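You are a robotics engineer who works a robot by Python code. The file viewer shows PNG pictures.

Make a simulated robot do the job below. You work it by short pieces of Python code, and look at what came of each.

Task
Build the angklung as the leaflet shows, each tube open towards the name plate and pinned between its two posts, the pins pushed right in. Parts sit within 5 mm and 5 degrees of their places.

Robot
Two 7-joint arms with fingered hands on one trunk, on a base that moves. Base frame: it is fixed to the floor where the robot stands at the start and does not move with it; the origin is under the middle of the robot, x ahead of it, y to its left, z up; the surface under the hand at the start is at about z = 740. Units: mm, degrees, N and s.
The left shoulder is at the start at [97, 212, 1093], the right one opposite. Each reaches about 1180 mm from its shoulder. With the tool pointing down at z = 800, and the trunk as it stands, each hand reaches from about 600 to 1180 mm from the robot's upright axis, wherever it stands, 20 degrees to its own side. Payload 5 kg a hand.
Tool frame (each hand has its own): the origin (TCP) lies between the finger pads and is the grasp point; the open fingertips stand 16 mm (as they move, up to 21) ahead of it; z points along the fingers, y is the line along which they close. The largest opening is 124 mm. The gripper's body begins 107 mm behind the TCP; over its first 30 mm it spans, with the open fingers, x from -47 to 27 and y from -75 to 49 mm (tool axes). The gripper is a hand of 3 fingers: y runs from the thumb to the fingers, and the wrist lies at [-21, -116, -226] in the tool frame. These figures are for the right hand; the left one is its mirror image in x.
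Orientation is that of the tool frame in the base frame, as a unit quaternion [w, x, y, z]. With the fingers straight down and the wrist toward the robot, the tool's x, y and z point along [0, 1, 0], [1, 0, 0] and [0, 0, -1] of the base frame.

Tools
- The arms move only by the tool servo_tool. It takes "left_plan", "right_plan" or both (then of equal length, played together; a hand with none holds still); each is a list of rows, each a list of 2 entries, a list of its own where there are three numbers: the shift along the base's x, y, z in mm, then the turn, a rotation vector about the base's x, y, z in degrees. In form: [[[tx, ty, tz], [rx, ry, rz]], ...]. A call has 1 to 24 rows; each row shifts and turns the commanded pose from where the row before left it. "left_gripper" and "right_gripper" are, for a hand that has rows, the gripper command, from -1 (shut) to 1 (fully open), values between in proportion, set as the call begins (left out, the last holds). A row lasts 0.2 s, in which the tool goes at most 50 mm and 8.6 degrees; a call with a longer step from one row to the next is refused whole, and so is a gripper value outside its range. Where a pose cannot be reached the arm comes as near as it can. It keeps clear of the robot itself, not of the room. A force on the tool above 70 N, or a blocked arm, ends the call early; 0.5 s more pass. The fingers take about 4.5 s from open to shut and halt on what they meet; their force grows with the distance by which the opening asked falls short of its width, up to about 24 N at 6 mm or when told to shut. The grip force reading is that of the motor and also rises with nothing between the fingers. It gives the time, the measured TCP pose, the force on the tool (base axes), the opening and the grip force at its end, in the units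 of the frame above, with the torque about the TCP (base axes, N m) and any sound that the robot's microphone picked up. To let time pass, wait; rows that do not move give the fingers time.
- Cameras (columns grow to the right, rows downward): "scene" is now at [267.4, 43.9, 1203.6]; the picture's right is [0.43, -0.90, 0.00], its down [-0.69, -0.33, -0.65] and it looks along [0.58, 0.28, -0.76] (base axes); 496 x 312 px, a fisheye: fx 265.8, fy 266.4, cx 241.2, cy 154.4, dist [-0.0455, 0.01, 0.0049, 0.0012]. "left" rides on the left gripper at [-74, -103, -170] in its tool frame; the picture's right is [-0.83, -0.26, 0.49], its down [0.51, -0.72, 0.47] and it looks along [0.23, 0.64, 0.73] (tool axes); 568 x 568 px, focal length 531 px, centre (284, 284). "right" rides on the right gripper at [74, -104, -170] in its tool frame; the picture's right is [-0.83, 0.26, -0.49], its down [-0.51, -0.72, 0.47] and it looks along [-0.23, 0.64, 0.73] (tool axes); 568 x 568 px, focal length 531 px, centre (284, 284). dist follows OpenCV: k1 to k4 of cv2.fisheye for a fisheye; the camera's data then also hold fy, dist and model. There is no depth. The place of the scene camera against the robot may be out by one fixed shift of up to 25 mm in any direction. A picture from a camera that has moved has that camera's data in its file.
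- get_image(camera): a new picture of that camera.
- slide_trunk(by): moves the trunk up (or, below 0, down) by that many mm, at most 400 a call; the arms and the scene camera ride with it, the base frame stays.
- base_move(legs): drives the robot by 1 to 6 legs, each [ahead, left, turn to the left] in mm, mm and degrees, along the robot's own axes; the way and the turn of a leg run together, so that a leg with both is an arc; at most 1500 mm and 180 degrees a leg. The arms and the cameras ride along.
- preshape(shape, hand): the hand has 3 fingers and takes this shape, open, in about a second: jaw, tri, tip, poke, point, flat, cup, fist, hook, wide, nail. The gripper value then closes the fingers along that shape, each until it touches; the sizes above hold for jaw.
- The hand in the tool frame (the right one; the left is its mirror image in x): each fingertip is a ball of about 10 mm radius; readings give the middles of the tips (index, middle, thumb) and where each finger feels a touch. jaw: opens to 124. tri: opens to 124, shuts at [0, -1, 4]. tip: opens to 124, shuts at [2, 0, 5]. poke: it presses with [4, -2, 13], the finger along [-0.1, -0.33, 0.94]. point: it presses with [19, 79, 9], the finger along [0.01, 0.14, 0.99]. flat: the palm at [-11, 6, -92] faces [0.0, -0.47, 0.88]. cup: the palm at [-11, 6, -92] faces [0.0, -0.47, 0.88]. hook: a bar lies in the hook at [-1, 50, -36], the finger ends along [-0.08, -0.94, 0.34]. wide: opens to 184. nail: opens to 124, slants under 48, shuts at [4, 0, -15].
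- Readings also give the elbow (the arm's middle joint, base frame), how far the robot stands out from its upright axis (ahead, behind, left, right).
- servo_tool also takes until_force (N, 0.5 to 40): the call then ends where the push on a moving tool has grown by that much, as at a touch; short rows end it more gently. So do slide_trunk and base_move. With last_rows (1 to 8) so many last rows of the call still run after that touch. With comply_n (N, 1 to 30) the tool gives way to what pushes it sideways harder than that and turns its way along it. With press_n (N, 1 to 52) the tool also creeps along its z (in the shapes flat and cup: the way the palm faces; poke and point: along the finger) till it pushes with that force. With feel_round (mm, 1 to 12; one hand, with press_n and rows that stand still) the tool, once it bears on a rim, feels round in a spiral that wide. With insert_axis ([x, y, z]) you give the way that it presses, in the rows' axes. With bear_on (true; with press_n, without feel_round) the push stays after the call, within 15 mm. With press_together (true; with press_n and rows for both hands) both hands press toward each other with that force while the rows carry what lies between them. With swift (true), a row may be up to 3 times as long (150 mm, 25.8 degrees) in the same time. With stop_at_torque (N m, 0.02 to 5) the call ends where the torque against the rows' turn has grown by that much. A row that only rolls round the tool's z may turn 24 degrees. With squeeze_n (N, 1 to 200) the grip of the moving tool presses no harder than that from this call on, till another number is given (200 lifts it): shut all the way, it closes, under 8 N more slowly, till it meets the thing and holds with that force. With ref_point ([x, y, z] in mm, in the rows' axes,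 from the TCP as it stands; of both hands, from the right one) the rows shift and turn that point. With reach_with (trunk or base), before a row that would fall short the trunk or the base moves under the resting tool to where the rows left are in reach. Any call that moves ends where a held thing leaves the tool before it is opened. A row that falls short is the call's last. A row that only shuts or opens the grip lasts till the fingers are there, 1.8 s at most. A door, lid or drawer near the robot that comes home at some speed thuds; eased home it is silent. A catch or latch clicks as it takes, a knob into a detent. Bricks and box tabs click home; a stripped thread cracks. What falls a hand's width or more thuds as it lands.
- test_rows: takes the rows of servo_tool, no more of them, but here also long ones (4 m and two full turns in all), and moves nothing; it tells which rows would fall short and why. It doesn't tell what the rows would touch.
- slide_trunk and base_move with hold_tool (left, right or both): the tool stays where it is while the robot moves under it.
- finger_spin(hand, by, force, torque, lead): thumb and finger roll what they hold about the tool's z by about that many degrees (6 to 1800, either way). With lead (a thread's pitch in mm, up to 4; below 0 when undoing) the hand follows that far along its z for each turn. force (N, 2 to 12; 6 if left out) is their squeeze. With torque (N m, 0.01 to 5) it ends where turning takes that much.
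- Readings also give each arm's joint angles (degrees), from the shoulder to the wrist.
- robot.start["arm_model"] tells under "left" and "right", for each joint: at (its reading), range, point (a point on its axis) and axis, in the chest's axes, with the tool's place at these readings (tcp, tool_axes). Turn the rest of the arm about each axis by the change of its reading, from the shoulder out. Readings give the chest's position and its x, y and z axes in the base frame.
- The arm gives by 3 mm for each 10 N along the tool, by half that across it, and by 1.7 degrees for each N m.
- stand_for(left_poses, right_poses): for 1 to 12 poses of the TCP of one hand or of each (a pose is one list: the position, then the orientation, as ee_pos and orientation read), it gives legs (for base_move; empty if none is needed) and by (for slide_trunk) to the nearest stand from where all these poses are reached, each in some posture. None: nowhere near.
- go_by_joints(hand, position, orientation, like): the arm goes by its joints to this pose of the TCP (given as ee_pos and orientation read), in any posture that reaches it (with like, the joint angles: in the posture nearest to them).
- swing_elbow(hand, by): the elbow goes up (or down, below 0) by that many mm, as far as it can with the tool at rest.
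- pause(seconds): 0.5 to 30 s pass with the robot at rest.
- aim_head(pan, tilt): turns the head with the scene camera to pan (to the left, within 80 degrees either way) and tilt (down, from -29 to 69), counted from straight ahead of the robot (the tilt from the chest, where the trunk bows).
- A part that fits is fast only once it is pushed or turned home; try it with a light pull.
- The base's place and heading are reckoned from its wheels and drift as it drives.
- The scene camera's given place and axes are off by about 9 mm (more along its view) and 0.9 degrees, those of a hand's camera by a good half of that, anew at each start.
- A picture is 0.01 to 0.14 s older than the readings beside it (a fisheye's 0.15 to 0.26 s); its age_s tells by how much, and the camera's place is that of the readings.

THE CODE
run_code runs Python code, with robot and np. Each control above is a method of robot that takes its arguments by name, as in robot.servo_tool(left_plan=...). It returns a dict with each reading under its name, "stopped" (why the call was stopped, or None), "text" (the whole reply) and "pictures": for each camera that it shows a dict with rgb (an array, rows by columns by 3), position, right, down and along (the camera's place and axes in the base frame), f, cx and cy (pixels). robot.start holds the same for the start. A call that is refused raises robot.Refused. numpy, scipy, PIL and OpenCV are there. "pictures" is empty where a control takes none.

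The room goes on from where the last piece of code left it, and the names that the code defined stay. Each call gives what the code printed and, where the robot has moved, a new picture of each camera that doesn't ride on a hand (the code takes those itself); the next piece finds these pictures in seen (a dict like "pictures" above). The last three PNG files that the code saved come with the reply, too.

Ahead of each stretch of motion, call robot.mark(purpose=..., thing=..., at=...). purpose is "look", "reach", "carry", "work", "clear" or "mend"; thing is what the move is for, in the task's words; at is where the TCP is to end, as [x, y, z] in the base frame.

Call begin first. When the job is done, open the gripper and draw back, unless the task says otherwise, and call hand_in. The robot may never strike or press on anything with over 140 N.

Request:
begin()

```text
The code runs in /workdir/runs/start0.
clock: 0.0
left_ee_pos: [683.9, 410.3, 1044.2]
left_orientation: [0.0, 0.707, 0.707, 0.001]
left_wrist_force: [-0.5, 1.2, 0.3]
left_moment: [0.04, 0.02, -0.01]
left_grip_width: 123.5
left_gripper_force: 0.0
left_shape: jaw
left_fingertips: [[-8.9, 71.4, 3.5], [15.2, 71.6, 5.2], [-0.1, -72.6, 1.5]]
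left_joint angles: [83.4, 47.9, -2.8, 116.1, 54.5, -115.0, 23.2]
left_elbow: [360.9, 562.6, 900.7]
right_ee_pos: [691.9, -53.7, 1078.8]
right_orientation: [0.0, 0.707, 0.707, -0.001]
right_wrist_force: [0.6, -0.3, -0.1]
right_moment: [-0.01, 0.01, 0.03]
right_grip_width: 123.8
right_gripper_force: 0.1
right_shape: jaw
right_fingertips: [[8.6, 71.5, 4.6], [-15.6, 71.8, 5.6], [0.0, -71.8, 2.7]]
right_joint angles: [116.8, 30.8, -50.4, 117.4, 58.3, -115.2, 65.4]
right_elbow: [521.2, -432.1, 1050.8]
trunk travel left (down, up): [-282.0, 281.0]
robot x, y, heading: [-2.4, 0.6, -0.2]
stands out: [787.0, 296.0, 660.0, 524.0]
chest position: [80.5, -1.0, 1105.1]
chest axes: [[0.811, 0.0, -0.585], [0.0, 1.0, 0.0], [0.585, 0.0, 0.811]]
head pan, tilt: [25.6, 49.8]
at 0 s; pictures: scene
```

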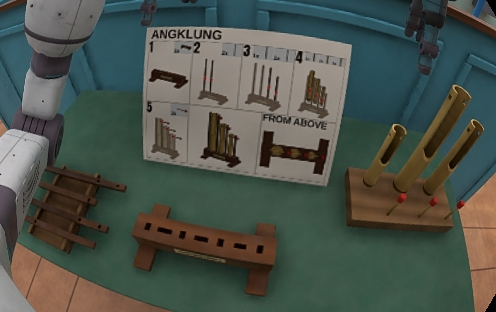

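```python
from PIL import Image
import cv2, json
print(robot.start.keys())
print(robot.start['arm_model'])
def save(img,name,scale=1):
    im=Image.fromarray(np.asarray(img).astype(np.uint8))
    if scale!=1: im=im.resize((int(im.width*scale),int(im.height*scale)),Image.LANCZOS)
    im.save(name)
P0={}
for c in ['scene','left','right']:
    r=robot.get_image(camera=c)
    P0[c]=r['pictures'][c]
    print(c,{k:v for k,v in P0[c].items() if k!='rgb'})
save(P0['scene']['rgb'],'s0.png',3)
save(P0['left']['rgb'],'l0.png',1.5)
save(P0['right']['rgb'],'r0.png',1.5)
```

```text
dict_keys(['stopped', 'text', 'clock', 'left_ee_pos', 'left_orientation', 'left_wrist_force', 'left_moment', 'left_grip_width', 'left_gripper_force', 'left_shape', 'left_fingertips', 'left_joint angles', 'left_elbow', 'right_ee_pos', 'right_orientation', 'right_wrist_force', 'right_moment', 'right_grip_width', 'right_gripper_force', 'right_shape', 'right_fingertips', 'right_joint angles', 'right_elbow', 'trunk travel left (down, up)', 'robot x, y, heading', 'stands out', 'chest position', 'chest axes', 'head pan, tilt', 'pictures', 'arm_model'])
{'left': {'at': [83.37, 47.94, -2.82, 116.08, 54.51, -114.98, 23.16], 'range': [[-66.0, 170.0], [-23.0, 147.0], [-147.0, 147.0], [2.0, 144.0], [-164.0, 164.0], [-115.0, 115.0], [-172.0, 172.0]], 'point': [[20.0, 127.9, 0.0], [20.0, 211.7, 0.0], [115.5, 318.3, -11.1], [343.8, 565.7, -1.5], [345.6, 538.8, 141.7], [298.6, 431.9, 418.4], [351.2, 431.9, 402.1]], 'axis': [[0.0, -1.0, 0.0], [0.1155, 0.0, 0.9933], [-0.6655, -0.7424, 0.0774], [0.7309, -0.6691, -0.1346], [0.1563, 0.356, -0.9213], [-0.1166, -0.9196, -0.3752], [-0.9551, 0.0002, 0.2964]], 'slides': [False, False, False, False, False, False, False], 'tcp': [524.4, 410.5, 303.1], 'tool_axes': [[0.0, 1.0, -0.0005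], [0.8115, 0.0003, 0.5844], [0.5844, -0.0004, -0.8115]]}, 'right': {'at': [116.8, 30.81, -50.4, 117.37, 58.31, -115.17, 65.44], 'range': [[-66.0, 170.0], [-23.0, 147.0], [-147.0, 147.0], [2.0, 144.0], [-164.0, 164.0], [-115.0, 115.0], [-172.0, 172.0]], 'point': [[20.0, -128.0, 0.0], [20.0, -211.7, 0.0], [130.0, -285.2, 55.6], [389.1, -433.0, 212.1], [372.9, -322.1, 305.3], [284.4, -74.9, 451.0], [336.9, -74.9, 434.8]], 'axis': [[0.0, -1.0, 0.0], [0.4509, 0.0, -0.8926], [0.7666, -0.5122, 0.3872], [-0.6388, -0.5475, 0.5405], [-0.2949, 0.8231, 0.4853], [0.269, -0.4158, 0.8688], [0.9552, 0.0, -0.2958]], 'slides': [False, False, False, False, False, False, False], 'tcp': [510.2, -53.6, 335.8], 'tool_axes': [[0.0, 1.0, 0.0001], [0.8111, -0.0001, 0.5849], [0.5849, 0.0001, -0.8111]]}}
scene {'position': array([ 267.4,   43.9, 1203.6]), 'right': array([ 0.4319, -0.9019,  0.    ]), 'down': array([-0.6885, -0.3297, -0.646 ]), 'along': array([ 0.5827,  0.279 , -0.7633]), 'f': 265.8, 'cx': 241.2, 'cy': 154.4, 'fy': 266.4, 'dist': array([-0.0455,  0.01  ,  0.0049,  0.0012]), 'model': 'fisheye', 'age_s': 0.191}
left {'position': array([ 580.9,  337. , 1215.8]), 'right': array([-0.2624, -0.8314, -0.4898]), 'down': array([-0.7227,  0.5057, -0.4712]), 'along': array([ 0.6394,  0.2302, -0.7335]), 'f': 531.4, 'cx': 284.0, 'cy': 284.0, 'age_s': 0.033}
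right {'position': array([ 588.7,   20.1, 1249.9]), 'right': array([ 0.2614, -0.8303,  0.4922]), 'down': array([-0.7218, -0.5068, -0.4714]), 'along': array([ 0.6408, -0.232 , -0.7318]), 'f': 531.4, 'cx': 284.0, 'cy': 284.0, 'age_s': 0.033}
at 0 s; pictures: s0.png, l0.png, r0.png
```

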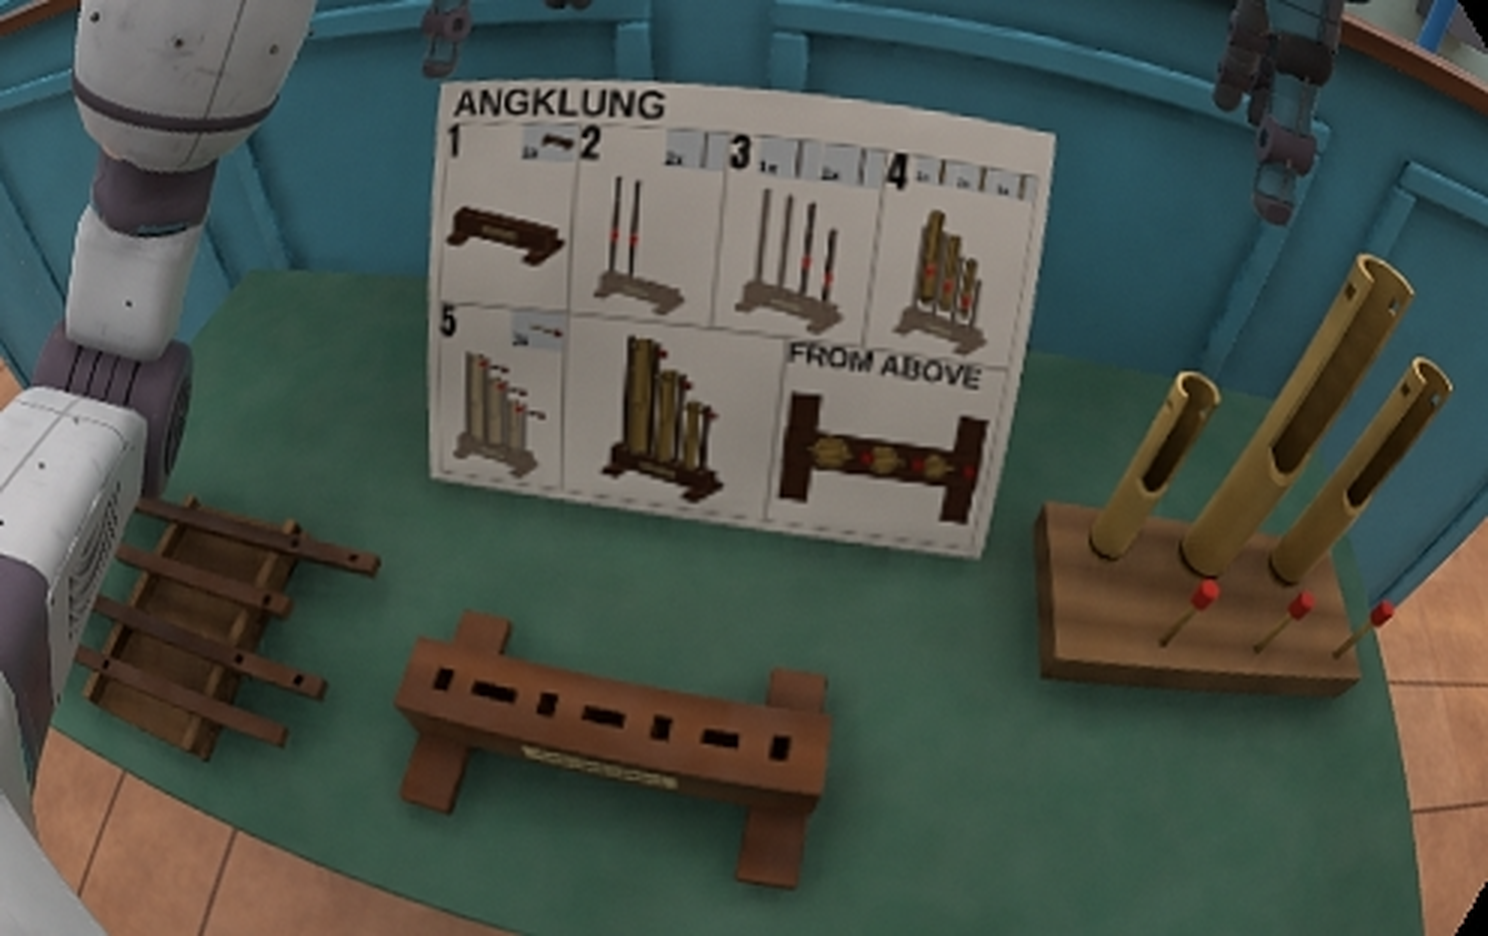

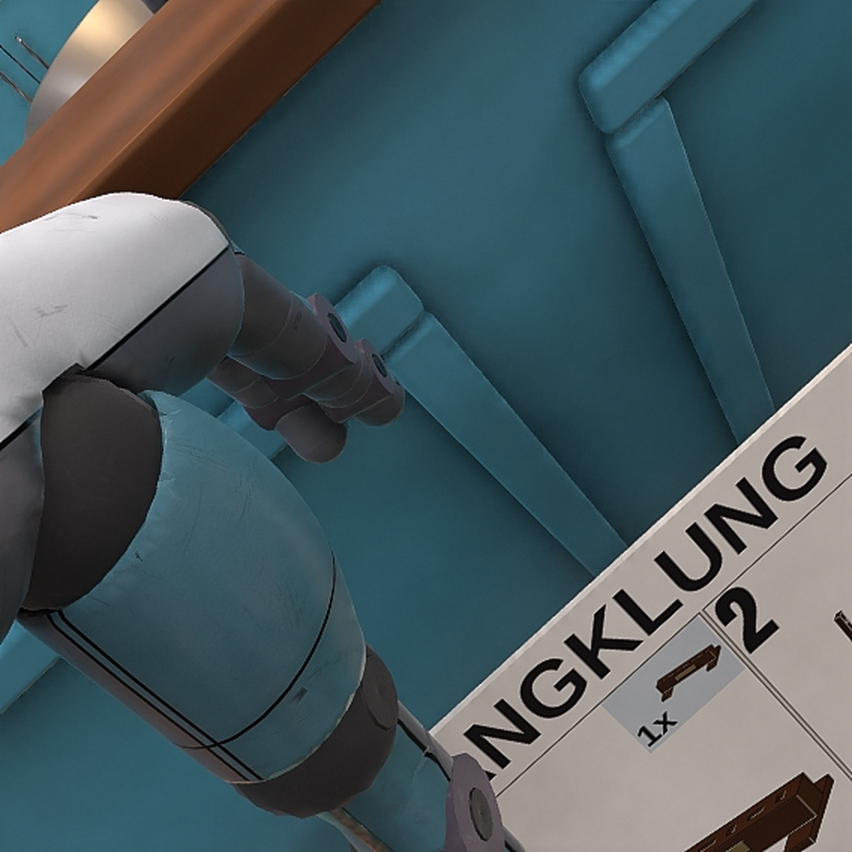

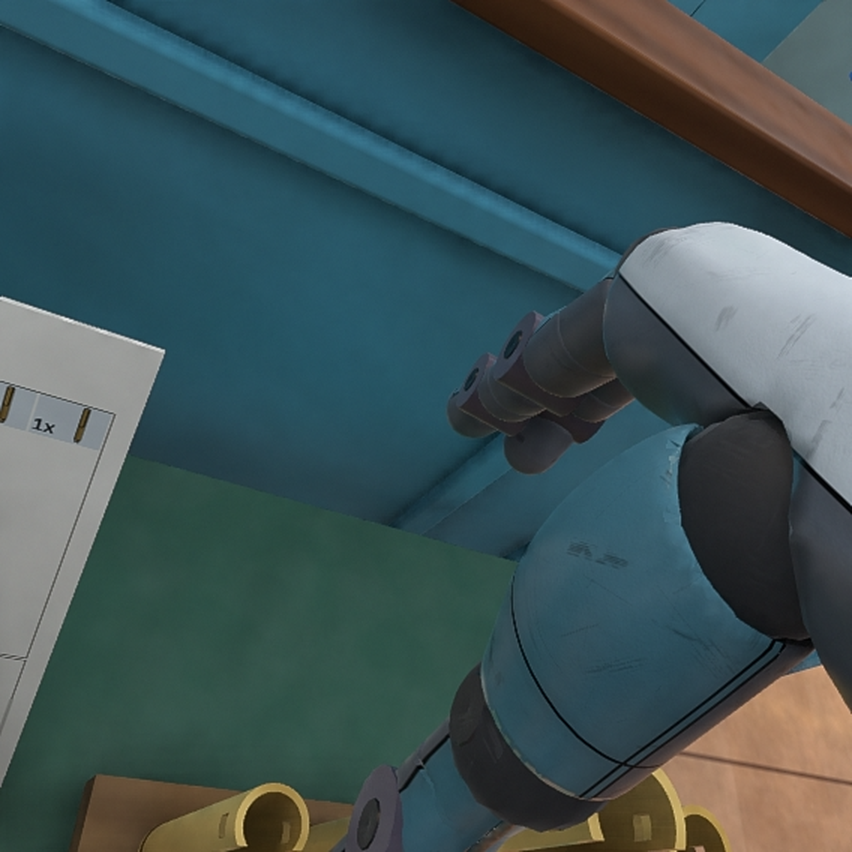

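```python
def ray(cam,u,v):
    if cam.get('model')=='fisheye':
        K=np.array([[cam['f'],0,cam['cx']],[0,cam['fy'],cam['cy']],[0,0,1]])
        x=(u-cam['cx'])/cam['f']; y=(v-cam['cy'])/cam['fy']
        td=np.hypot(x,y); th=td; k=cam['dist']
        for i in range(20):
            f=th*(1+k[0]*th**2+k[1]*th**4+k[2]*th**6+k[3]*th**8)-td
            df=1+3*k[0]*th**2+5*k[1]*th**4+7*k[2]*th**6+9*k[3]*th**8
            th-=f/df
        s=np.sin(th)/max(td,1e-9)
        d=np.array([x*s,y*s,np.cos(th)])
    else:
        d=np.array([(u-cam['cx'])/cam['f'],(v-cam['cy'])/cam['f'],1.0])
    R=np.array([cam['right'],cam['down'],cam['along']]).T
    d=R@d
    return np.array(cam['position'],float),d/np.linalg.norm(d)
def proj(cam,P):
    P=np.asarray(P,float)
    R=np.array([cam['right'],cam['down'],cam['along']])
    q=(P-cam['position'])@R.T
    if cam.get('model')=='fisheye':
        r=np.hypot(q[...,0],q[...,1]); th=np.arctan2(r,q[...,2]); k=cam['dist']
        td=th*(1+k[0]*th**2+k[1]*th**4+k[2]*th**6+k[3]*th**8)
        s=td/np.maximum(r,1e-9)
        return np.stack([cam['cx']+cam['f']*q[...,0]*s,cam['cy']+cam['fy']*q[...,1]*s],-1)
    return np.stack([cam['cx']+cam['f']*q[...,0]/q[...,2],cam['cy']+cam['f']*q[...,1]/q[...,2]],-1)
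def onz(cam,u,v,z):
    o,d=ray(cam,u,v); return o+d*(z-o[2])/d[2]
def tri(obs):
    A=np.zeros((3,3));b=np.zeros(3)
    for cam,u,v in obs:
        o,d=ray(cam,u,v); M=np.eye(3)-np.outer(d,d); A+=M;b+=M@o
    p=np.linalg.solve(A,b)
    return p,[np.round(proj(c,p)-[u,v],1) for c,u,v in obs]
def crop(cam,box,name,scale=6,grid=0,gain=1.0):
    img=np.asarray(cam['rgb']).astype(float)
    x0,y0,x1,y1=box
    im=np.clip(img[y0:y1,x0:x1]*gain,0,255).astype(np.uint8)
    im=cv2.resize(im,None,fx=scale,fy=scale,interpolation=cv2.INTER_CUBIC)
    if grid:
        for x in range((x0//grid+1)*grid,x1,grid):
            X=int((x-x0+0.5)*scale); cv2.line(im,(X,0),(X,8),(255,255,0),1); cv2.putText(im,str(x),(X-12,20),0,0.4,(255,255,0),1)
            for y in range((y0//grid+1)*grid,y1,grid):
                Y=int((y-y0+0.5)*scale); cv2.circle(im,(X,Y),1,(255,255,0),-1)
        for y in range((y0//grid+1)*grid,y1,grid):
            Y=int((y-y0+0.5)*scale); cv2.line(im,(0,Y),(8,Y),(255,255,0),1); cv2.putText(im,str(y),(10,Y+4),0,0.4,(255,255,0),1)
    Image.fromarray(im).save(name)
def ortho(cam,o,ex,ey,w,h,res=2):
    # plane image: o + ex*i/res + ey*j/res
    I,J=np.meshgrid(np.arange(int(w*res))/res,np.arange(int(h*res))/res)
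    Pn=np.array(o,float)+I[...,None]*np.array(ex,float)+J[...,None]*np.array(ey,float)
    uv=proj(cam,Pn).astype(np.float32)
    return cv2.remap(np.asarray(cam['rgb']).astype(np.uint8),uv[...,0],uv[...,1],cv2.INTER_CUBIC)
S=P0['scene']
crop(S,(135,20,360,195),'a.png',6,0,1.3)
crop(S,(10,150,140,265),'b.png',8,10,1.6)
top=ortho(S,[1000,800,740],[0,-1,0],[-1,0,0],1200,900,1.1)
save(top,'c.png')
for n,(u,v) in dict(bl=(403/3,796/3),br=(797/3,887/3),leafL=(431/3,478/3),leafR=(979/3,557/3),blk=(1042/3,678/3),blk2=(1340/3,697/3),rack=(208/3,758/3)).items():
    print(n,onz(S,u,v,740).round(0))
```

```text
bl [290. 276. 740.]
br [355.  39. 740.]
leafL [508. 415. 740.]
leafR [621.   9. 740.]
blk [544. -60. 740.]
blk2 [ 614. -323.  740.]
rack [224. 421. 740.]
at 0 s; pictures: a.png, b.png, c.png
```

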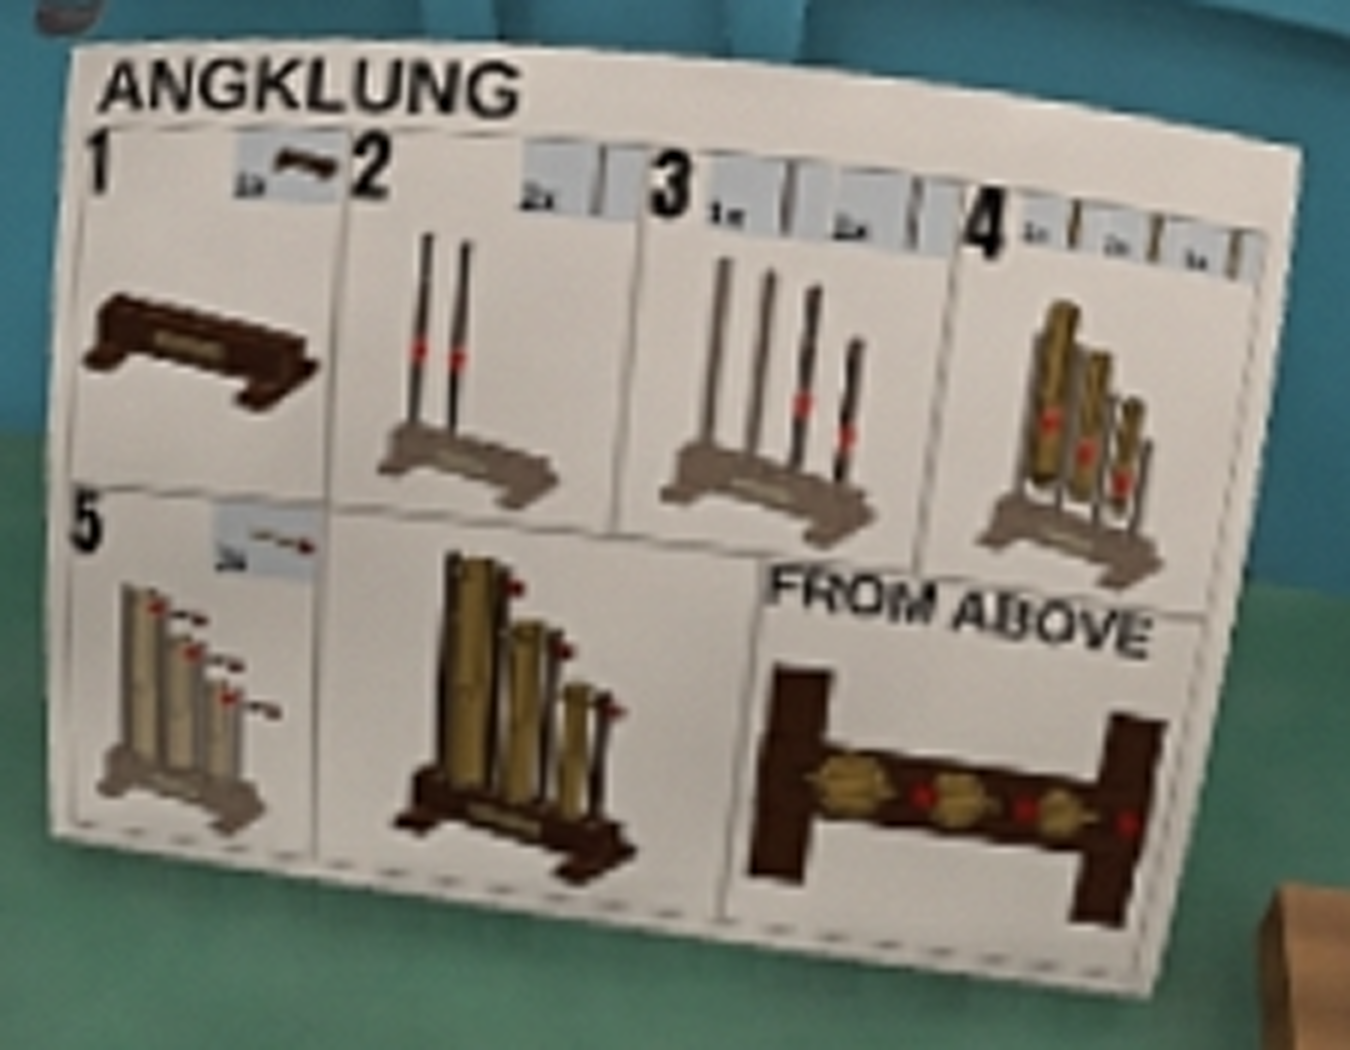

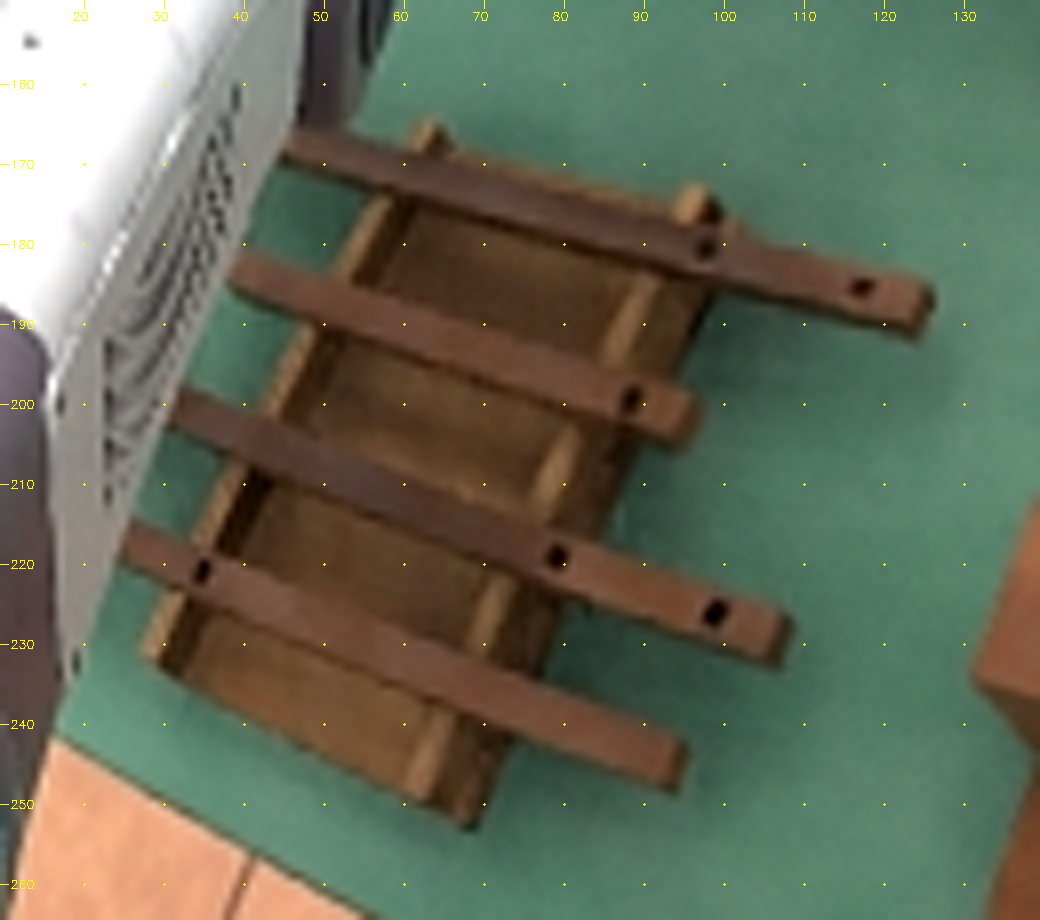

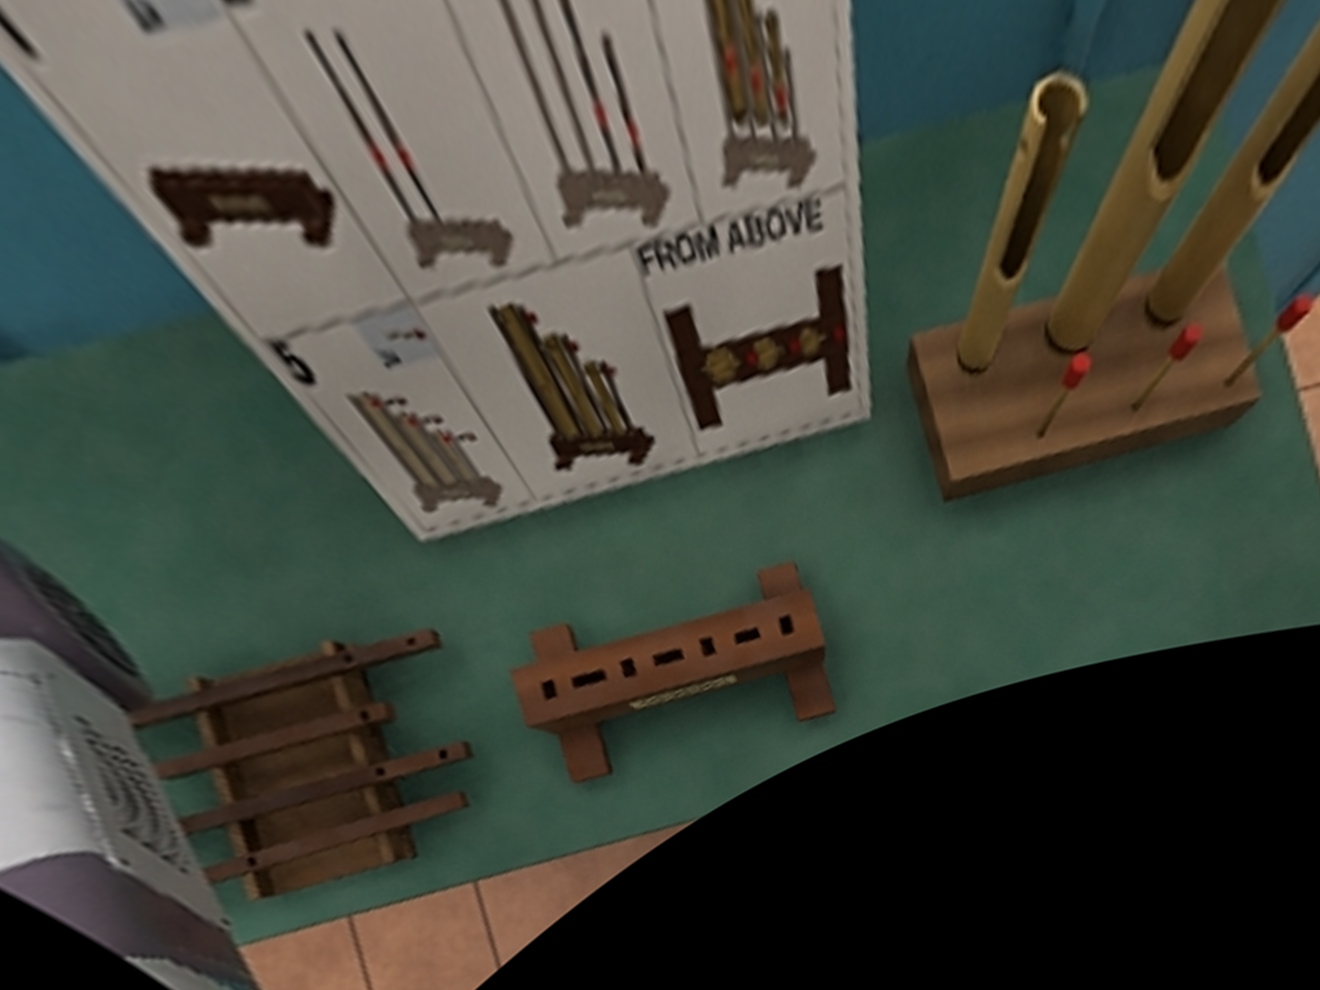

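```python
from scipy.spatial.transform import Rotation as Rot, Slerp
from scipy.optimize import least_squares
crop(S,(335,75,496,245),'a.png',7,10,1.4)
crop(S,(120,195,290,305),'b.png',8,10,1.5)
crop(P0['right'],(60,480,520,568),'c.png',3,20,1.2)
```

```text
at 0 s; pictures: a.png, b.png, c.png
```

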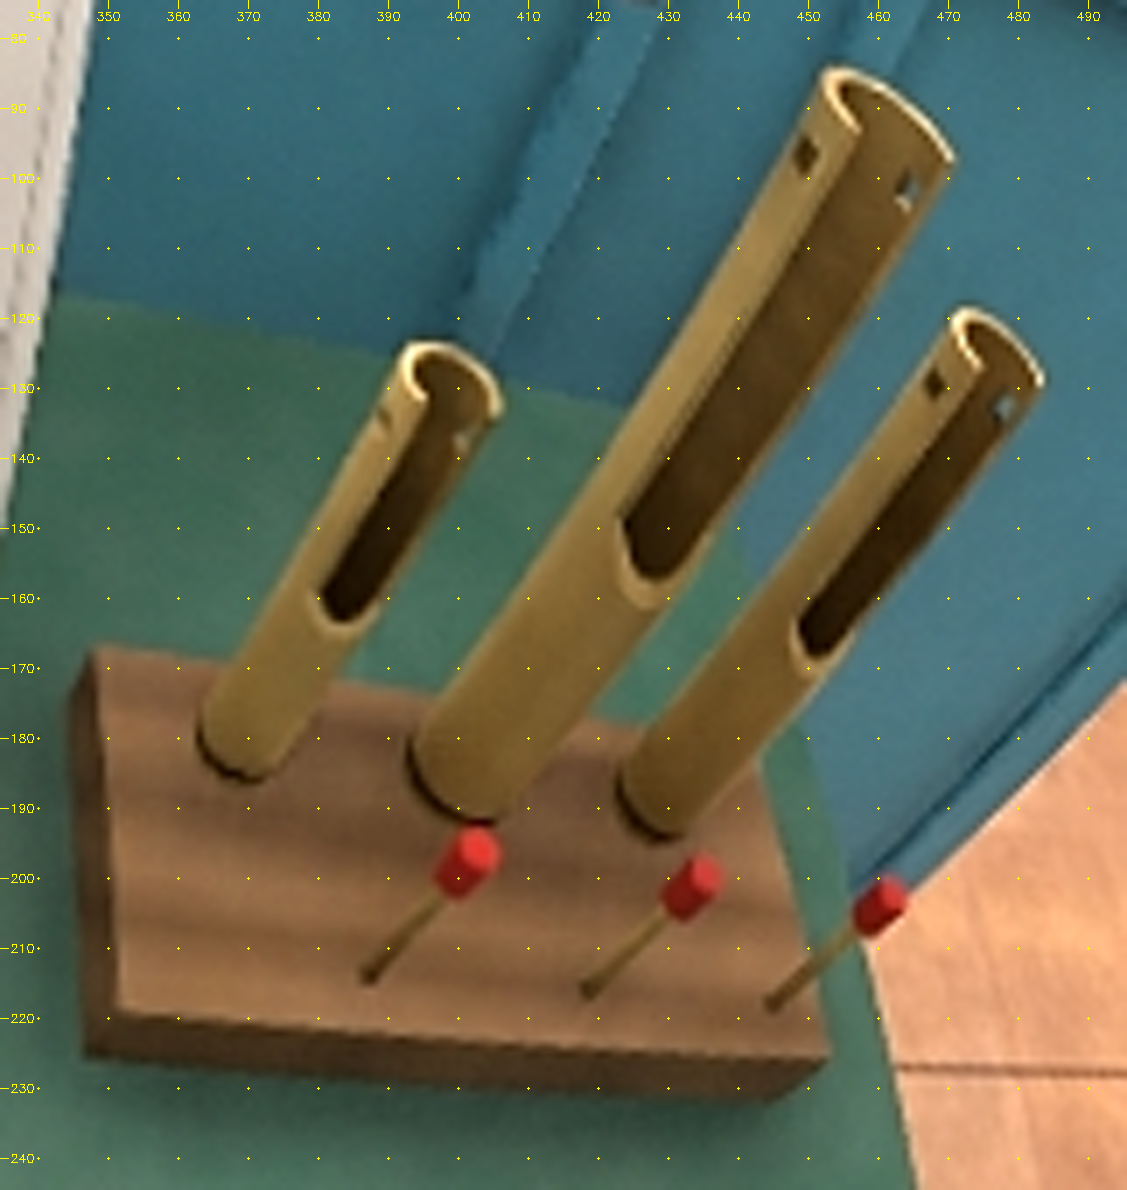

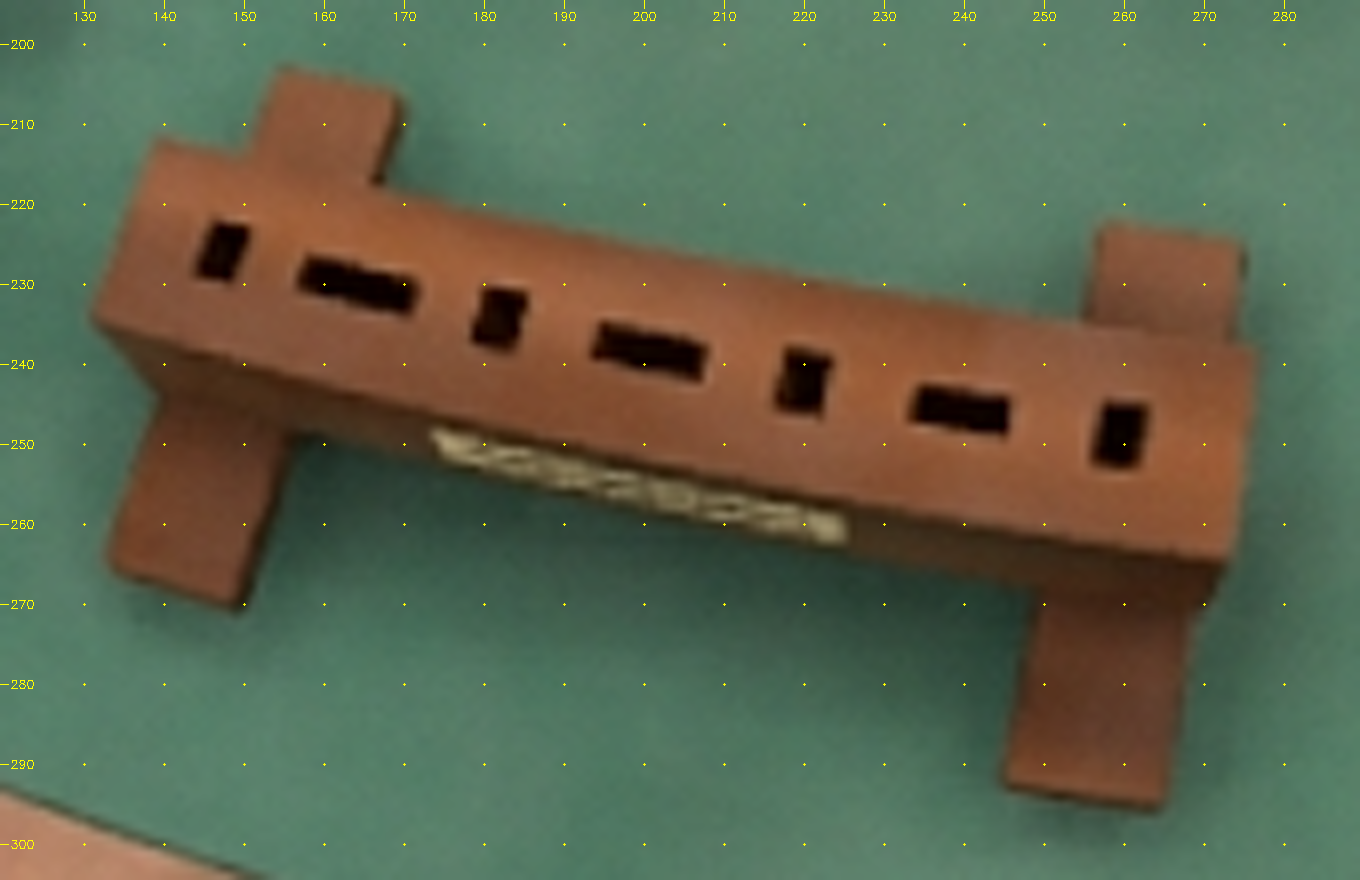

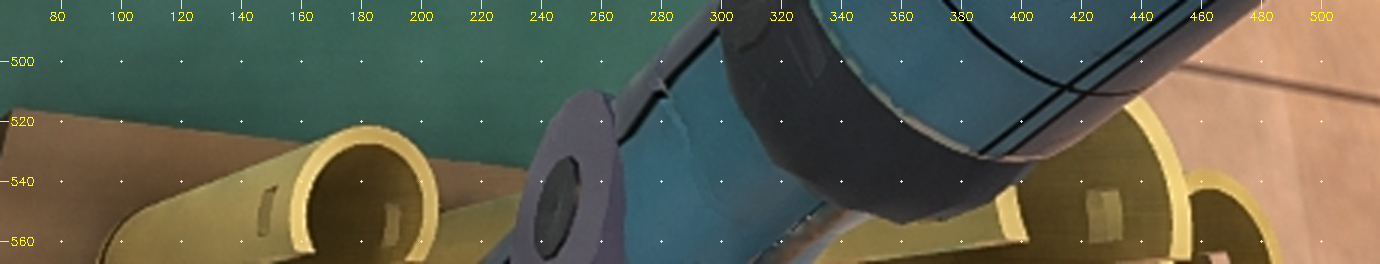

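```python
np.set_printoptions(suppress=True,precision=2,linewidth=160)
R0=P0['right']
ang=15.5
RT=Rot.from_euler('z',ang,degrees=True).as_matrix()
toT=lambda p: RT.T@np.asarray(p,float)
for n,o in dict(small=[(S,399,129),(R0,181,547)],blkc=[(S,348,167),(R0,64,516)],bighole=[(S,464,101.5),(R0,428,552)],smhole=[(S,389.5,134.5),(R0,149,550)],smhole2=[(S,400.5,137),(R0,190,554)]).items():
    p,e=tri(o);print(n,p,toT(p),e)
for n,(u,v),z in [('m1',(147.2,225.8),800),('m2',(181.8,234.3),800),('m3',(219.8,242.3),800),('m4',(259.4,248.8),800),
   ('ts',(369.5,180),775),('tb',(401.5,184),775),('tm',(429,188),775),('p1',(387,214),775),('p2',(418.5,216),775),('p3',(444.7,218),775),
   ('A',(125,188),775),('Ah',(117,185.3),775),('Ah2',(97.5,180),775),('B',(95,202),775),('C',(107,229),775),('D',(94,245),775),('Dh',(34.8,221),775)]:
    print(n,toT(onz(S,u,v,z)))
def height_over(cam,u,v,xy):
    o,d=ray(cam,u,v); t=np.dot(np.array(xy)[:2]-o[:2],d[:2])/np.dot(d[:2],d[:2]); return o+t*d
print(toT(height_over(S,351.5,219,onz(S,347,225.5,740))))
for n,a,b in [('ts',(369.5,180),(399,129)),('tb',(401.5,184),(461.5,92)),('tm',(429,188),(477,125)),('p1',(387,214),(403,196))]:
    print(n,toT(height_over(S,*b,onz(S,*a,775))))
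print(toT(tri([(S,351.7,44.5),(R0,109.5,233)])[0]))
```

```text
small [661.33 -81.54 918.87] [ 615.49 -255.31  918.87] [array([-0.6, -0.2]), array([1.7, 0.9])]
blkc [683.65 -27.2  751.7 ] [ 651.52 -208.91  751.7 ] [array([0.2, 0.1]), array([-0.6, -0.3])]
bighole [ 686.95 -182.78 1013.87] [ 613.12 -359.71 1013.87] [array([-0.7,  0. ]), array([2.5, 1.1])]
smhole [656.31 -68.26 902.78] [ 614.2  -241.17  902.78] [array([-0.5, -0.2]), array([1.6, 0.8])]
smhole2 [663.7  -93.32 901.33] [ 614.62 -267.29  901.33] [array([-0.3, -0.1]), array([0.8, 0.4])]
m1 [418.46 162.35 800.  ]
m2 [418.05  97.27 800.  ]
m3 [417.49  32.18 800.  ]
m4 [417.46 -32.25 800.  ]
ts [ 604.17 -248.31  775.  ]
tb [ 604.23 -332.65  775.  ]
tm [ 602.39 -415.63  775.  ]
p1 [ 523.89 -281.06  775.  ]
p2 [ 524.68 -364.25  775.  ]
p3 [ 523.52 -444.89  775.  ]
A [495.75 253.87 775.  ]
Ah [497.72 275.64 775.  ]
Ah2 [499.25 331.44 775.  ]
B [446.85 309.59 775.  ]
C [398.57 253.83 775.  ]
D [358.63 268.05 775.  ]
Dh [354.91 453.34 775.  ]
[ 509.52 -201.87  768.2 ]
ts [ 603.79 -248.89  928.46]
tb [ 602.64 -334.38 1036.14]
tm [ 601.94 -416.02  981.42]
p1 [ 523.27 -281.69  844.19]
[ 759.   -162.69  996.78]
at 0 s; pictures: none, as the robot has not moved
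```

```python
AM=robot.start['arm_model']
class Arm:
    def __init__(s,h):
        m=AM[h]; s.h=h; s.at=np.array(m['at']); s.rng=np.array(m['range']); s.pt=np.array(m['point']); s.ax=np.array(m['axis']); s.ax/=np.linalg.norm(s.ax,axis=1)[:,None]
        s.tcp=np.array(m['tcp']); s.R=np.array(m['tool_axes']).T
        s.K=[np.array([[0,-a[2],a[1]],[a[2],0,-a[0]],[-a[1],a[0],0]]) for a in s.ax]; s.K2=[k@k for k in s.K]
    def fk(s,q,chest):
        R=chest[1].copy(); t=np.array(chest[0],float); pts=[];axs=[]
        d=np.radians(q-s.at)
        for i in range(7):
            pts.append(R@s.pt[i]+t); axs.append(R@s.ax[i])
            Ri=np.eye(3)+np.sin(d[i])*s.K[i]+(1-np.cos(d[i]))*s.K2[i]
            t=t+R@(s.pt[i]-Ri@s.pt[i]); R=R@Ri
        return R@s.tcp+t,R@s.R,np.array(pts),np.array(axs)
    def ik(s,p,Rt,chest,q0,it=120,center=0.0):
        q=np.array(q0,float); mid=s.rng.mean(1); half=(s.rng[:,1]-s.rng[:,0])/2
        for k in range(it):
            P,R,pts,axs=s.fk(q,chest)
            e=np.r_[(p-P)/300,Rot.from_matrix(Rt@R.T).as_rotvec()]
            if center==0 and np.linalg.norm(e)<1e-3: break
            J=np.r_[np.cross(axs,P-pts).T/300,axs.T]
            w=np.ones(7)
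            for rep in range(2):
                Jw=J*w; Ji=Jw.T@np.linalg.inv(Jw@Jw.T+1e-3*np.eye(6))
                dq=Ji@e
                if center and k<it-8:
                    x=(q-mid)/half
                    dq+=(np.eye(7)-Ji@Jw)@(-center*x**5*w)
                bad=((q<=s.rng[:,0]+1e-6)&(dq<0))|((q>=s.rng[:,1]-1e-6)&(dq>0))
                if not bad.any(): break
                w[bad]=0
            m=np.abs(dq).max()
            if m>0.3: dq*=0.3/m
            q=np.clip(q+np.degrees(dq),s.rng[:,0],s.rng[:,1])
        P,R,pts,axs=s.fk(q,chest)
        return q,np.linalg.norm(P-p),np.degrees(Rot.from_matrix(Rt@R.T).magnitude()),pts
ARM={h:Arm(h) for h in ['left','right']}
st=robot.start
def chest_of(r): return (np.array(r['chest position']),Rot.from_matrix(np.array(r['chest axes']).T).as_matrix())
ch0=chest_of(st)
for h in ARM: print(ARM[h].fk(np.array(st[h+'_joint angles']),ch0)[:2])
def frame(y,z):
    z=np.array(z,float);z/=np.linalg.norm(z);y=np.array(y,float);y-=z*(y@z);y/=np.linalg.norm(y)
    return np.array([np.cross(y,z),y,z]).T
X,Y,Z=np.eye(3)
tasks=[('left','pickA',[498,400,775],frame(X,-Z)),('left','pickC',[398,400,775],frame(X,-Z)),('left','place2',[418,97,920],frame(X,-Y)),('left','place1',[418,162,920],frame(X,-Y)),
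('left','hold',[418,162,1020],frame(X,-Y)),
('right','pickD',[356,370,775],frame(X,-Z)),('right','place3',[418,32,900],frame(X,Y)),('left','pickD',[356,370,775],frame(X,-Z)),('left','place3',[418,32,900],frame(X,Y)),
('left','pickBrev',[447,390,775],frame(-X,-Z)),('right','pickBrev',[447,390,775],frame(-X,-Z)),('left','place4',[418,-32,880],frame(X,Y)),('right','place4',[418,-32,880],frame(X,Y)),('right','place4rev',[418,-32,880],frame(-X,Y)),
('right','tubeB',[604,-333,1015],frame(X,-Z)),('right','tubeBup',[418,130,1060],frame(X,-Z)),('right','tubeBup+',[418,130,1280],frame(X,-Z)),('right','tubeS',[604,-248,910],frame(X,-Z)),('right','tubeBrev',[604,-333,1015],frame(-X,-Z)),('right','tubeBrevpl',[418,130,1060],frame(-X,-Z)),
('right','pin',[524,-445,835],frame(X,-Z)),('right','pin1',[418,60,1040],frame(X,Y)),('right','pin3',[418,-100,930],frame(X,Y))]
def best(h,p,R,ch,n=6):
    A=ARM[h]; rs=np.random.RandomState(0); out=[]
    for i in range(n):
        q0=A.at.copy() if i==0 else np.r_[A.at[:4]+rs.randn(4)*20,rs.uniform(A.rng[4:,0],A.rng[4:,1])]
        q,ep,er,pts=A.ik(np.array(p,float),R,ch,np.clip(q0,A.rng[:,0],A.rng[:,1]),center=0.3)
        mg=np.minimum(q-A.rng[:,0],A.rng[:,1]-q).min()
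        out.append((ep+5*er-mg,q,ep,er,mg,pts))
    return min(out,key=lambda a:a[0])
for sx,sy,dz in [(-300,50,0),(-250,50,150)]:
    print('stand',sx,sy,dz)
    ch=(ch0[0]+[sx,sy,dz],ch0[1] if dz==0 else Rot.from_euler('y',20,degrees=True).as_matrix())
    for h,n,p,R in tasks:
        _,q,ep,er,mg,pts=best(h,p,R,ch)
        print(h,n,q.round(0),round(ep),round(er),'mg',round(mg),'elb',pts[3].round(0))
```

```text
(array([ 683.12,  409.21, 1044.49]), array([[-0.,  1., -0.],
       [ 1.,  0., -0.],
       [-0., -0., -1.]]))
(array([ 690.51,  -54.58, 1078.95]), array([[-0.,  1.,  0.],
       [ 1.,  0., -0.],
       [-0.,  0., -1.]]))
stand -300 50 0
left pickA [ 94.  63. -61. 106.  52. -66.  44.] 0 0 mg 38 elb [ 17. 671. 979.]
left pickC [ 87.  72. -57. 121.  50. -66.  50.] 0 0 mg 23 elb [-56. 707. 998.]
left place2 [  71.   54.  -48.  117.  -88.    8. -120.] 0 0 mg 27 elb [-11. 634. 862.]
left place1 [  50.   39.  -12.  115.  -86.   35. -133.] 0 0 mg 29 elb [-75. 553. 735.]
left hold [  66.   55.  -27.  119.  -84.   23. -118.] 0 0 mg 25 elb [-32. 642. 858.]
right pickD [120.  -4. -95.  93.  47. -91.  99.] 0 0 mg 19 elb [ 268.  -92. 1040.]
right place3 [  71.   51.  -50.  116. -106.    7. -105.] 0 0 mg 28 elb [   2. -517.  843.]
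left pickD [ 85.  74. -58. 128.  47. -68.  56.] 0 0 mg 16 elb [ -66.  711. 1001.]
left place3 [ 64. -18. -41.  90.  91.  99. 147.] 0 0 mg 5 elb [ 33.  90. 713.]
left pickBrev [ 125.   43. -100.   74.  112. -111. -147.] 0 0 mg 4 elb [ 171.  560. 1081.]
right pickBrev [ 121.  -23.  -94.   25.  118. -103. -127.] 31 6 mg 0 elb [ 221.   57. 1053.]
left place4 [  68.  -21.  -45.   80.  -87. -104.  -28.] 0 0 mg 2 elb [ 50.  67. 735.]
right place4 [  50.   37.  -17.  113.  -87.   31. -136.] 0 0 mg 31 elb [ -77. -442.  724.]
right place4rev [103.  43. -77.  76. -16.  95.  -6.] 0 0 mg 20 elb [ 146. -463.  959.]
right tubeB [121.  53. -64.  84.  67. -79.  28.] 0 0 mg 36 elb [ 111. -525. 1082.]
right tubeBup [ 144.   24.  -87.  107. -108.   90.  -97.] 0 0 mg 25 elb [ 225. -325. 1238.]
right tubeBup+ [ 156.   19.  -78.   89.  -96.  100. -111.] 0 0 mg 14 elb [ 193. -285. 1335.]
right tubeS [114.  50. -67.  90.  59. -74.  38.] 0 0 mg 41 elb [ 127. -506. 1037.]
right tubeBrev [148.   1. 147.  32.  18. 115. -20.] 22 5 mg 0 elb [ 250. -188. 1248.]
right tubeBrevpl [ 146.    7. -100.   63.  -37.  113.   62.] 0 0 mg 2 elb [ 249. -187. 1251.]
right pin [ 99.  68. -59.  93.  66. -62.  25.] 0 0 mg 51 elb [ -13. -597. 1017.]
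right pin1 [ 131.   56. -107.  122.  133.   17.   45.] 0 0 mg 22 elb [  89. -543. 1111.]
right pin3 [  48.   35.   -4.  114.  -85.   44. -135.] 0 0 mg 30 elb [ -82. -434.  717.]
stand -250 50 150
left pickA [ 58.  62. -55. 106.  38. -56.  48.] 0 0 mg 38 elb [  20.  669. 1062.]
left pickC [ 46.  70. -50. 120.  33. -56.  56.] 0 0 mg 24 elb [ -48.  702. 1091.]
left place2 [ 57.  58. -71. 112.  58.  14.  86.] 0 0 mg 32 elb [  30.  647. 1028.]
left place1 [ 62.  64. -77. 110.  50.  21.  99.] 0 0 mg 34 elb [  16.  676. 1075.]
left hold [ 70.  69. -77. 119.  57.  15.  98.] 0 0 mg 25 elb [   9.  695. 1124.]
right pickD [ 81.  -4. -93.  92.  24. -95.  95.] 0 0 mg 19 elb [ 262.  -94. 1013.]
right place3 [  63.   55.  -80.  110. -108.  -18. -107.] 0 0 mg 34 elb [  61. -533. 1029.]
left pickD [ 41.  71. -48. 126.  28. -60.  61.] 0 0 mg 18 elb [ -63.  703. 1085.]
left place3 [ 36. -15. -44.  86. -92. -98. -18.] 0 0 mg 8 elb [  1. 115. 817.]
left pickBrev [  96.   45.  -98.   77.  104. -101. -147.] 0 0 mg 14 elb [ 201.  573. 1153.]
right pickBrev [  88.  -23.  -79.   28.   92. -100. -127.] 25 4 mg 0 elb [ 248.   57. 1095.]
left place4 [  39.  -19.  -47.   76.  -91. -103.  -13.] 0 0 mg 4 elb [ 20.  78. 839.]
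right place4 [  71.   60.  -92.  107. -116.  -27.  -95.] 0 0 mg 37 elb [  59. -558. 1076.]
right place4rev [ 79.  43. -82.  75. -20.  93. -19.] 0 0 mg 22 elb [ 172. -461. 1056.]
right tubeB [ 93.  61. -68.  96.  62. -67.  36.] 0 0 mg 48 elb [ 103. -565. 1186.]
right tubeBup [ 126.   24. -102.  119. -117.   82.  -81.] 0 0 mg 25 elb [ 285. -327. 1365.]
right tubeBup+ [140.  25. -90. 110. -97.  89. -95.] 0 0 mg 26 elb [ 240. -329. 1471.]
right tubeS [ 85.  54. -69.  98.  50. -65.  46.] 0 0 mg 46 elb [ 131. -532. 1129.]
right tubeBrev [118.  -9. 115.  43.  48. 112. -32.] 0 0 mg 3 elb [ 324. -121. 1301.]
right tubeBrevpl [ 113.   13.  -90.   79.  128. -105. -109.] 0 0 mg 10 elb [ 322. -238. 1275.]
right pin [ 69.  72. -62.  97.  58. -47.  32.] 0 0 mg 47 elb [  -4. -607. 1143.]
right pin1 [  38.   40.  -32.  122. -115.   20. -107.] 0 0 mg 22 elb [  -8. -458.  898.]
right pin3 [  78.   68.  -97.  110. -124.  -29.  -83.] 0 0 mg 34 elb [  29. -592. 1133.]
at 0 s; pictures: none, as the robot has not moved
```

```python
robot.mark(purpose='reach',thing='posts',at=(RT@np.array([414,460,1044.])).round(0).tolist())
r=robot.base_move(legs=[[-272,10,15.7]])
print(r['text'])
r=robot.aim_head(pan=0,tilt=33)
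print(r['text'])
last=r
def pics(cams=('scene','left','right')):
    out={}
    for c in cams:
        rr=robot.get_image(camera=c); out[c]=rr['pictures'][c]
    return out
P1=pics()
print(robot.get_image(camera='scene').keys())
save(P1['scene']['rgb'],'s0.png',3)
save(P1['left']['rgb'],'l0.png',2)
save(P1['right']['rgb'],'r0.png',2)
```

```text
clock: 2.5
left_ee_pos: [282.5, 547.4, 1044.1]
left_orientation: [0.0, 0.607, 0.795, -0.001]
left_wrist_force: [0.4, -0.4, -0.4]
left_moment: [0.03, 0.02, 0.02]
left_grip_width: 123.5
left_gripper_force: 0.0
left_shape: jaw
left_fingertips: [[-8.9, 71.4, 3.5], [15.2, 71.6, 5.2], [-0.1, -72.6, 1.5]]
left_joint angles: [83.4, 47.9, -2.8, 116.1, 54.5, -115.0, 23.2]
left_elbow: [-75.7, 615.0, 904.8]
right_ee_pos: [411.2, 101.8, 1078.9]
right_orientation: [0.0, 0.607, 0.795, 0.0]
right_wrist_force: [0.2, 0.0, -0.2]
right_moment: [0.01, 0.01, -0.02]
right_grip_width: 123.8
right_gripper_force: 0.2
right_shape: jaw
right_fingertips: [[8.6, 71.5, 4.6], [-15.6, 71.8, 5.6], [0.0, -71.8, 2.7]]
right_joint angles: [116.8, 30.8, -50.4, 117.4, 58.3, -115.2, 65.4]
right_elbow: [343.1, -310.7, 1050.7]
trunk travel left (down, up): [-282.0, 281.0]
robot x, y, heading: [-270.4, -25.1, 15.3]
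stands out: [788.0, 296.0, 660.0, 525.0]
chest position: [-193.3, -6.2, 1105.1]
chest axes: [[0.7825, 0.2123, -0.5854], [-0.2618, 0.9651, 0.0], [0.565, 0.1533, 0.8108]]
head pan, tilt: [25.6, 49.8]
clock: 3.8
left_ee_pos: [279.9, 547.9, 1044.0]
left_orientation: [0.0, 0.607, 0.795, 0.0]
left_wrist_force: [-0.1, 0.2, -0.3]
left_moment: [0.04, 0.02, -0.01]
left_grip_width: 123.5
left_gripper_force: 0.1
left_shape: jaw
left_fingertips: [[-8.9, 71.4, 3.5], [15.2, 71.6, 5.2], [-0.1, -72.6, 1.5]]
left_joint angles: [83.4, 47.9, -2.8, 116.1, 54.5, -115.0, 23.2]
left_elbow: [-75.7, 615.0, 904.8]
right_ee_pos: [410.2, 102.1, 1079.5]
right_orientation: [0.0, 0.607, 0.795, 0.0]
right_wrist_force: [-0.4, -0.2, -0.5]
right_moment: [0.01, 0.03, -0.03]
right_grip_width: 123.8
right_gripper_force: 0.0
right_shape: jaw
right_fingertips: [[8.6, 71.5, 4.6], [-15.6, 71.8, 5.6], [0.0, -71.8, 2.7]]
right_joint angles: [116.8, 30.8, -50.4, 117.4, 58.3, -115.2, 65.4]
right_elbow: [343.1, -310.7, 1050.7]
trunk travel left (down, up): [-282.0, 281.0]
robot x, y, heading: [-270.6, -25.1, 15.3]
stands out: [787.0, 296.0, 660.0, 525.0]
chest position: [-193.8, -6.4, 1105.2]
chest axes: [[0.7827, 0.2124, -0.585], [-0.2619, 0.9651, 0.0], [0.5646, 0.1532, 0.811]]
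head pan, tilt: [0.1, 33.1]
dict_keys(['stopped', 'text', 'taken', 'pictures'])
at 4 s; pictures: scene, s0.png, l0.png, r0.png
```

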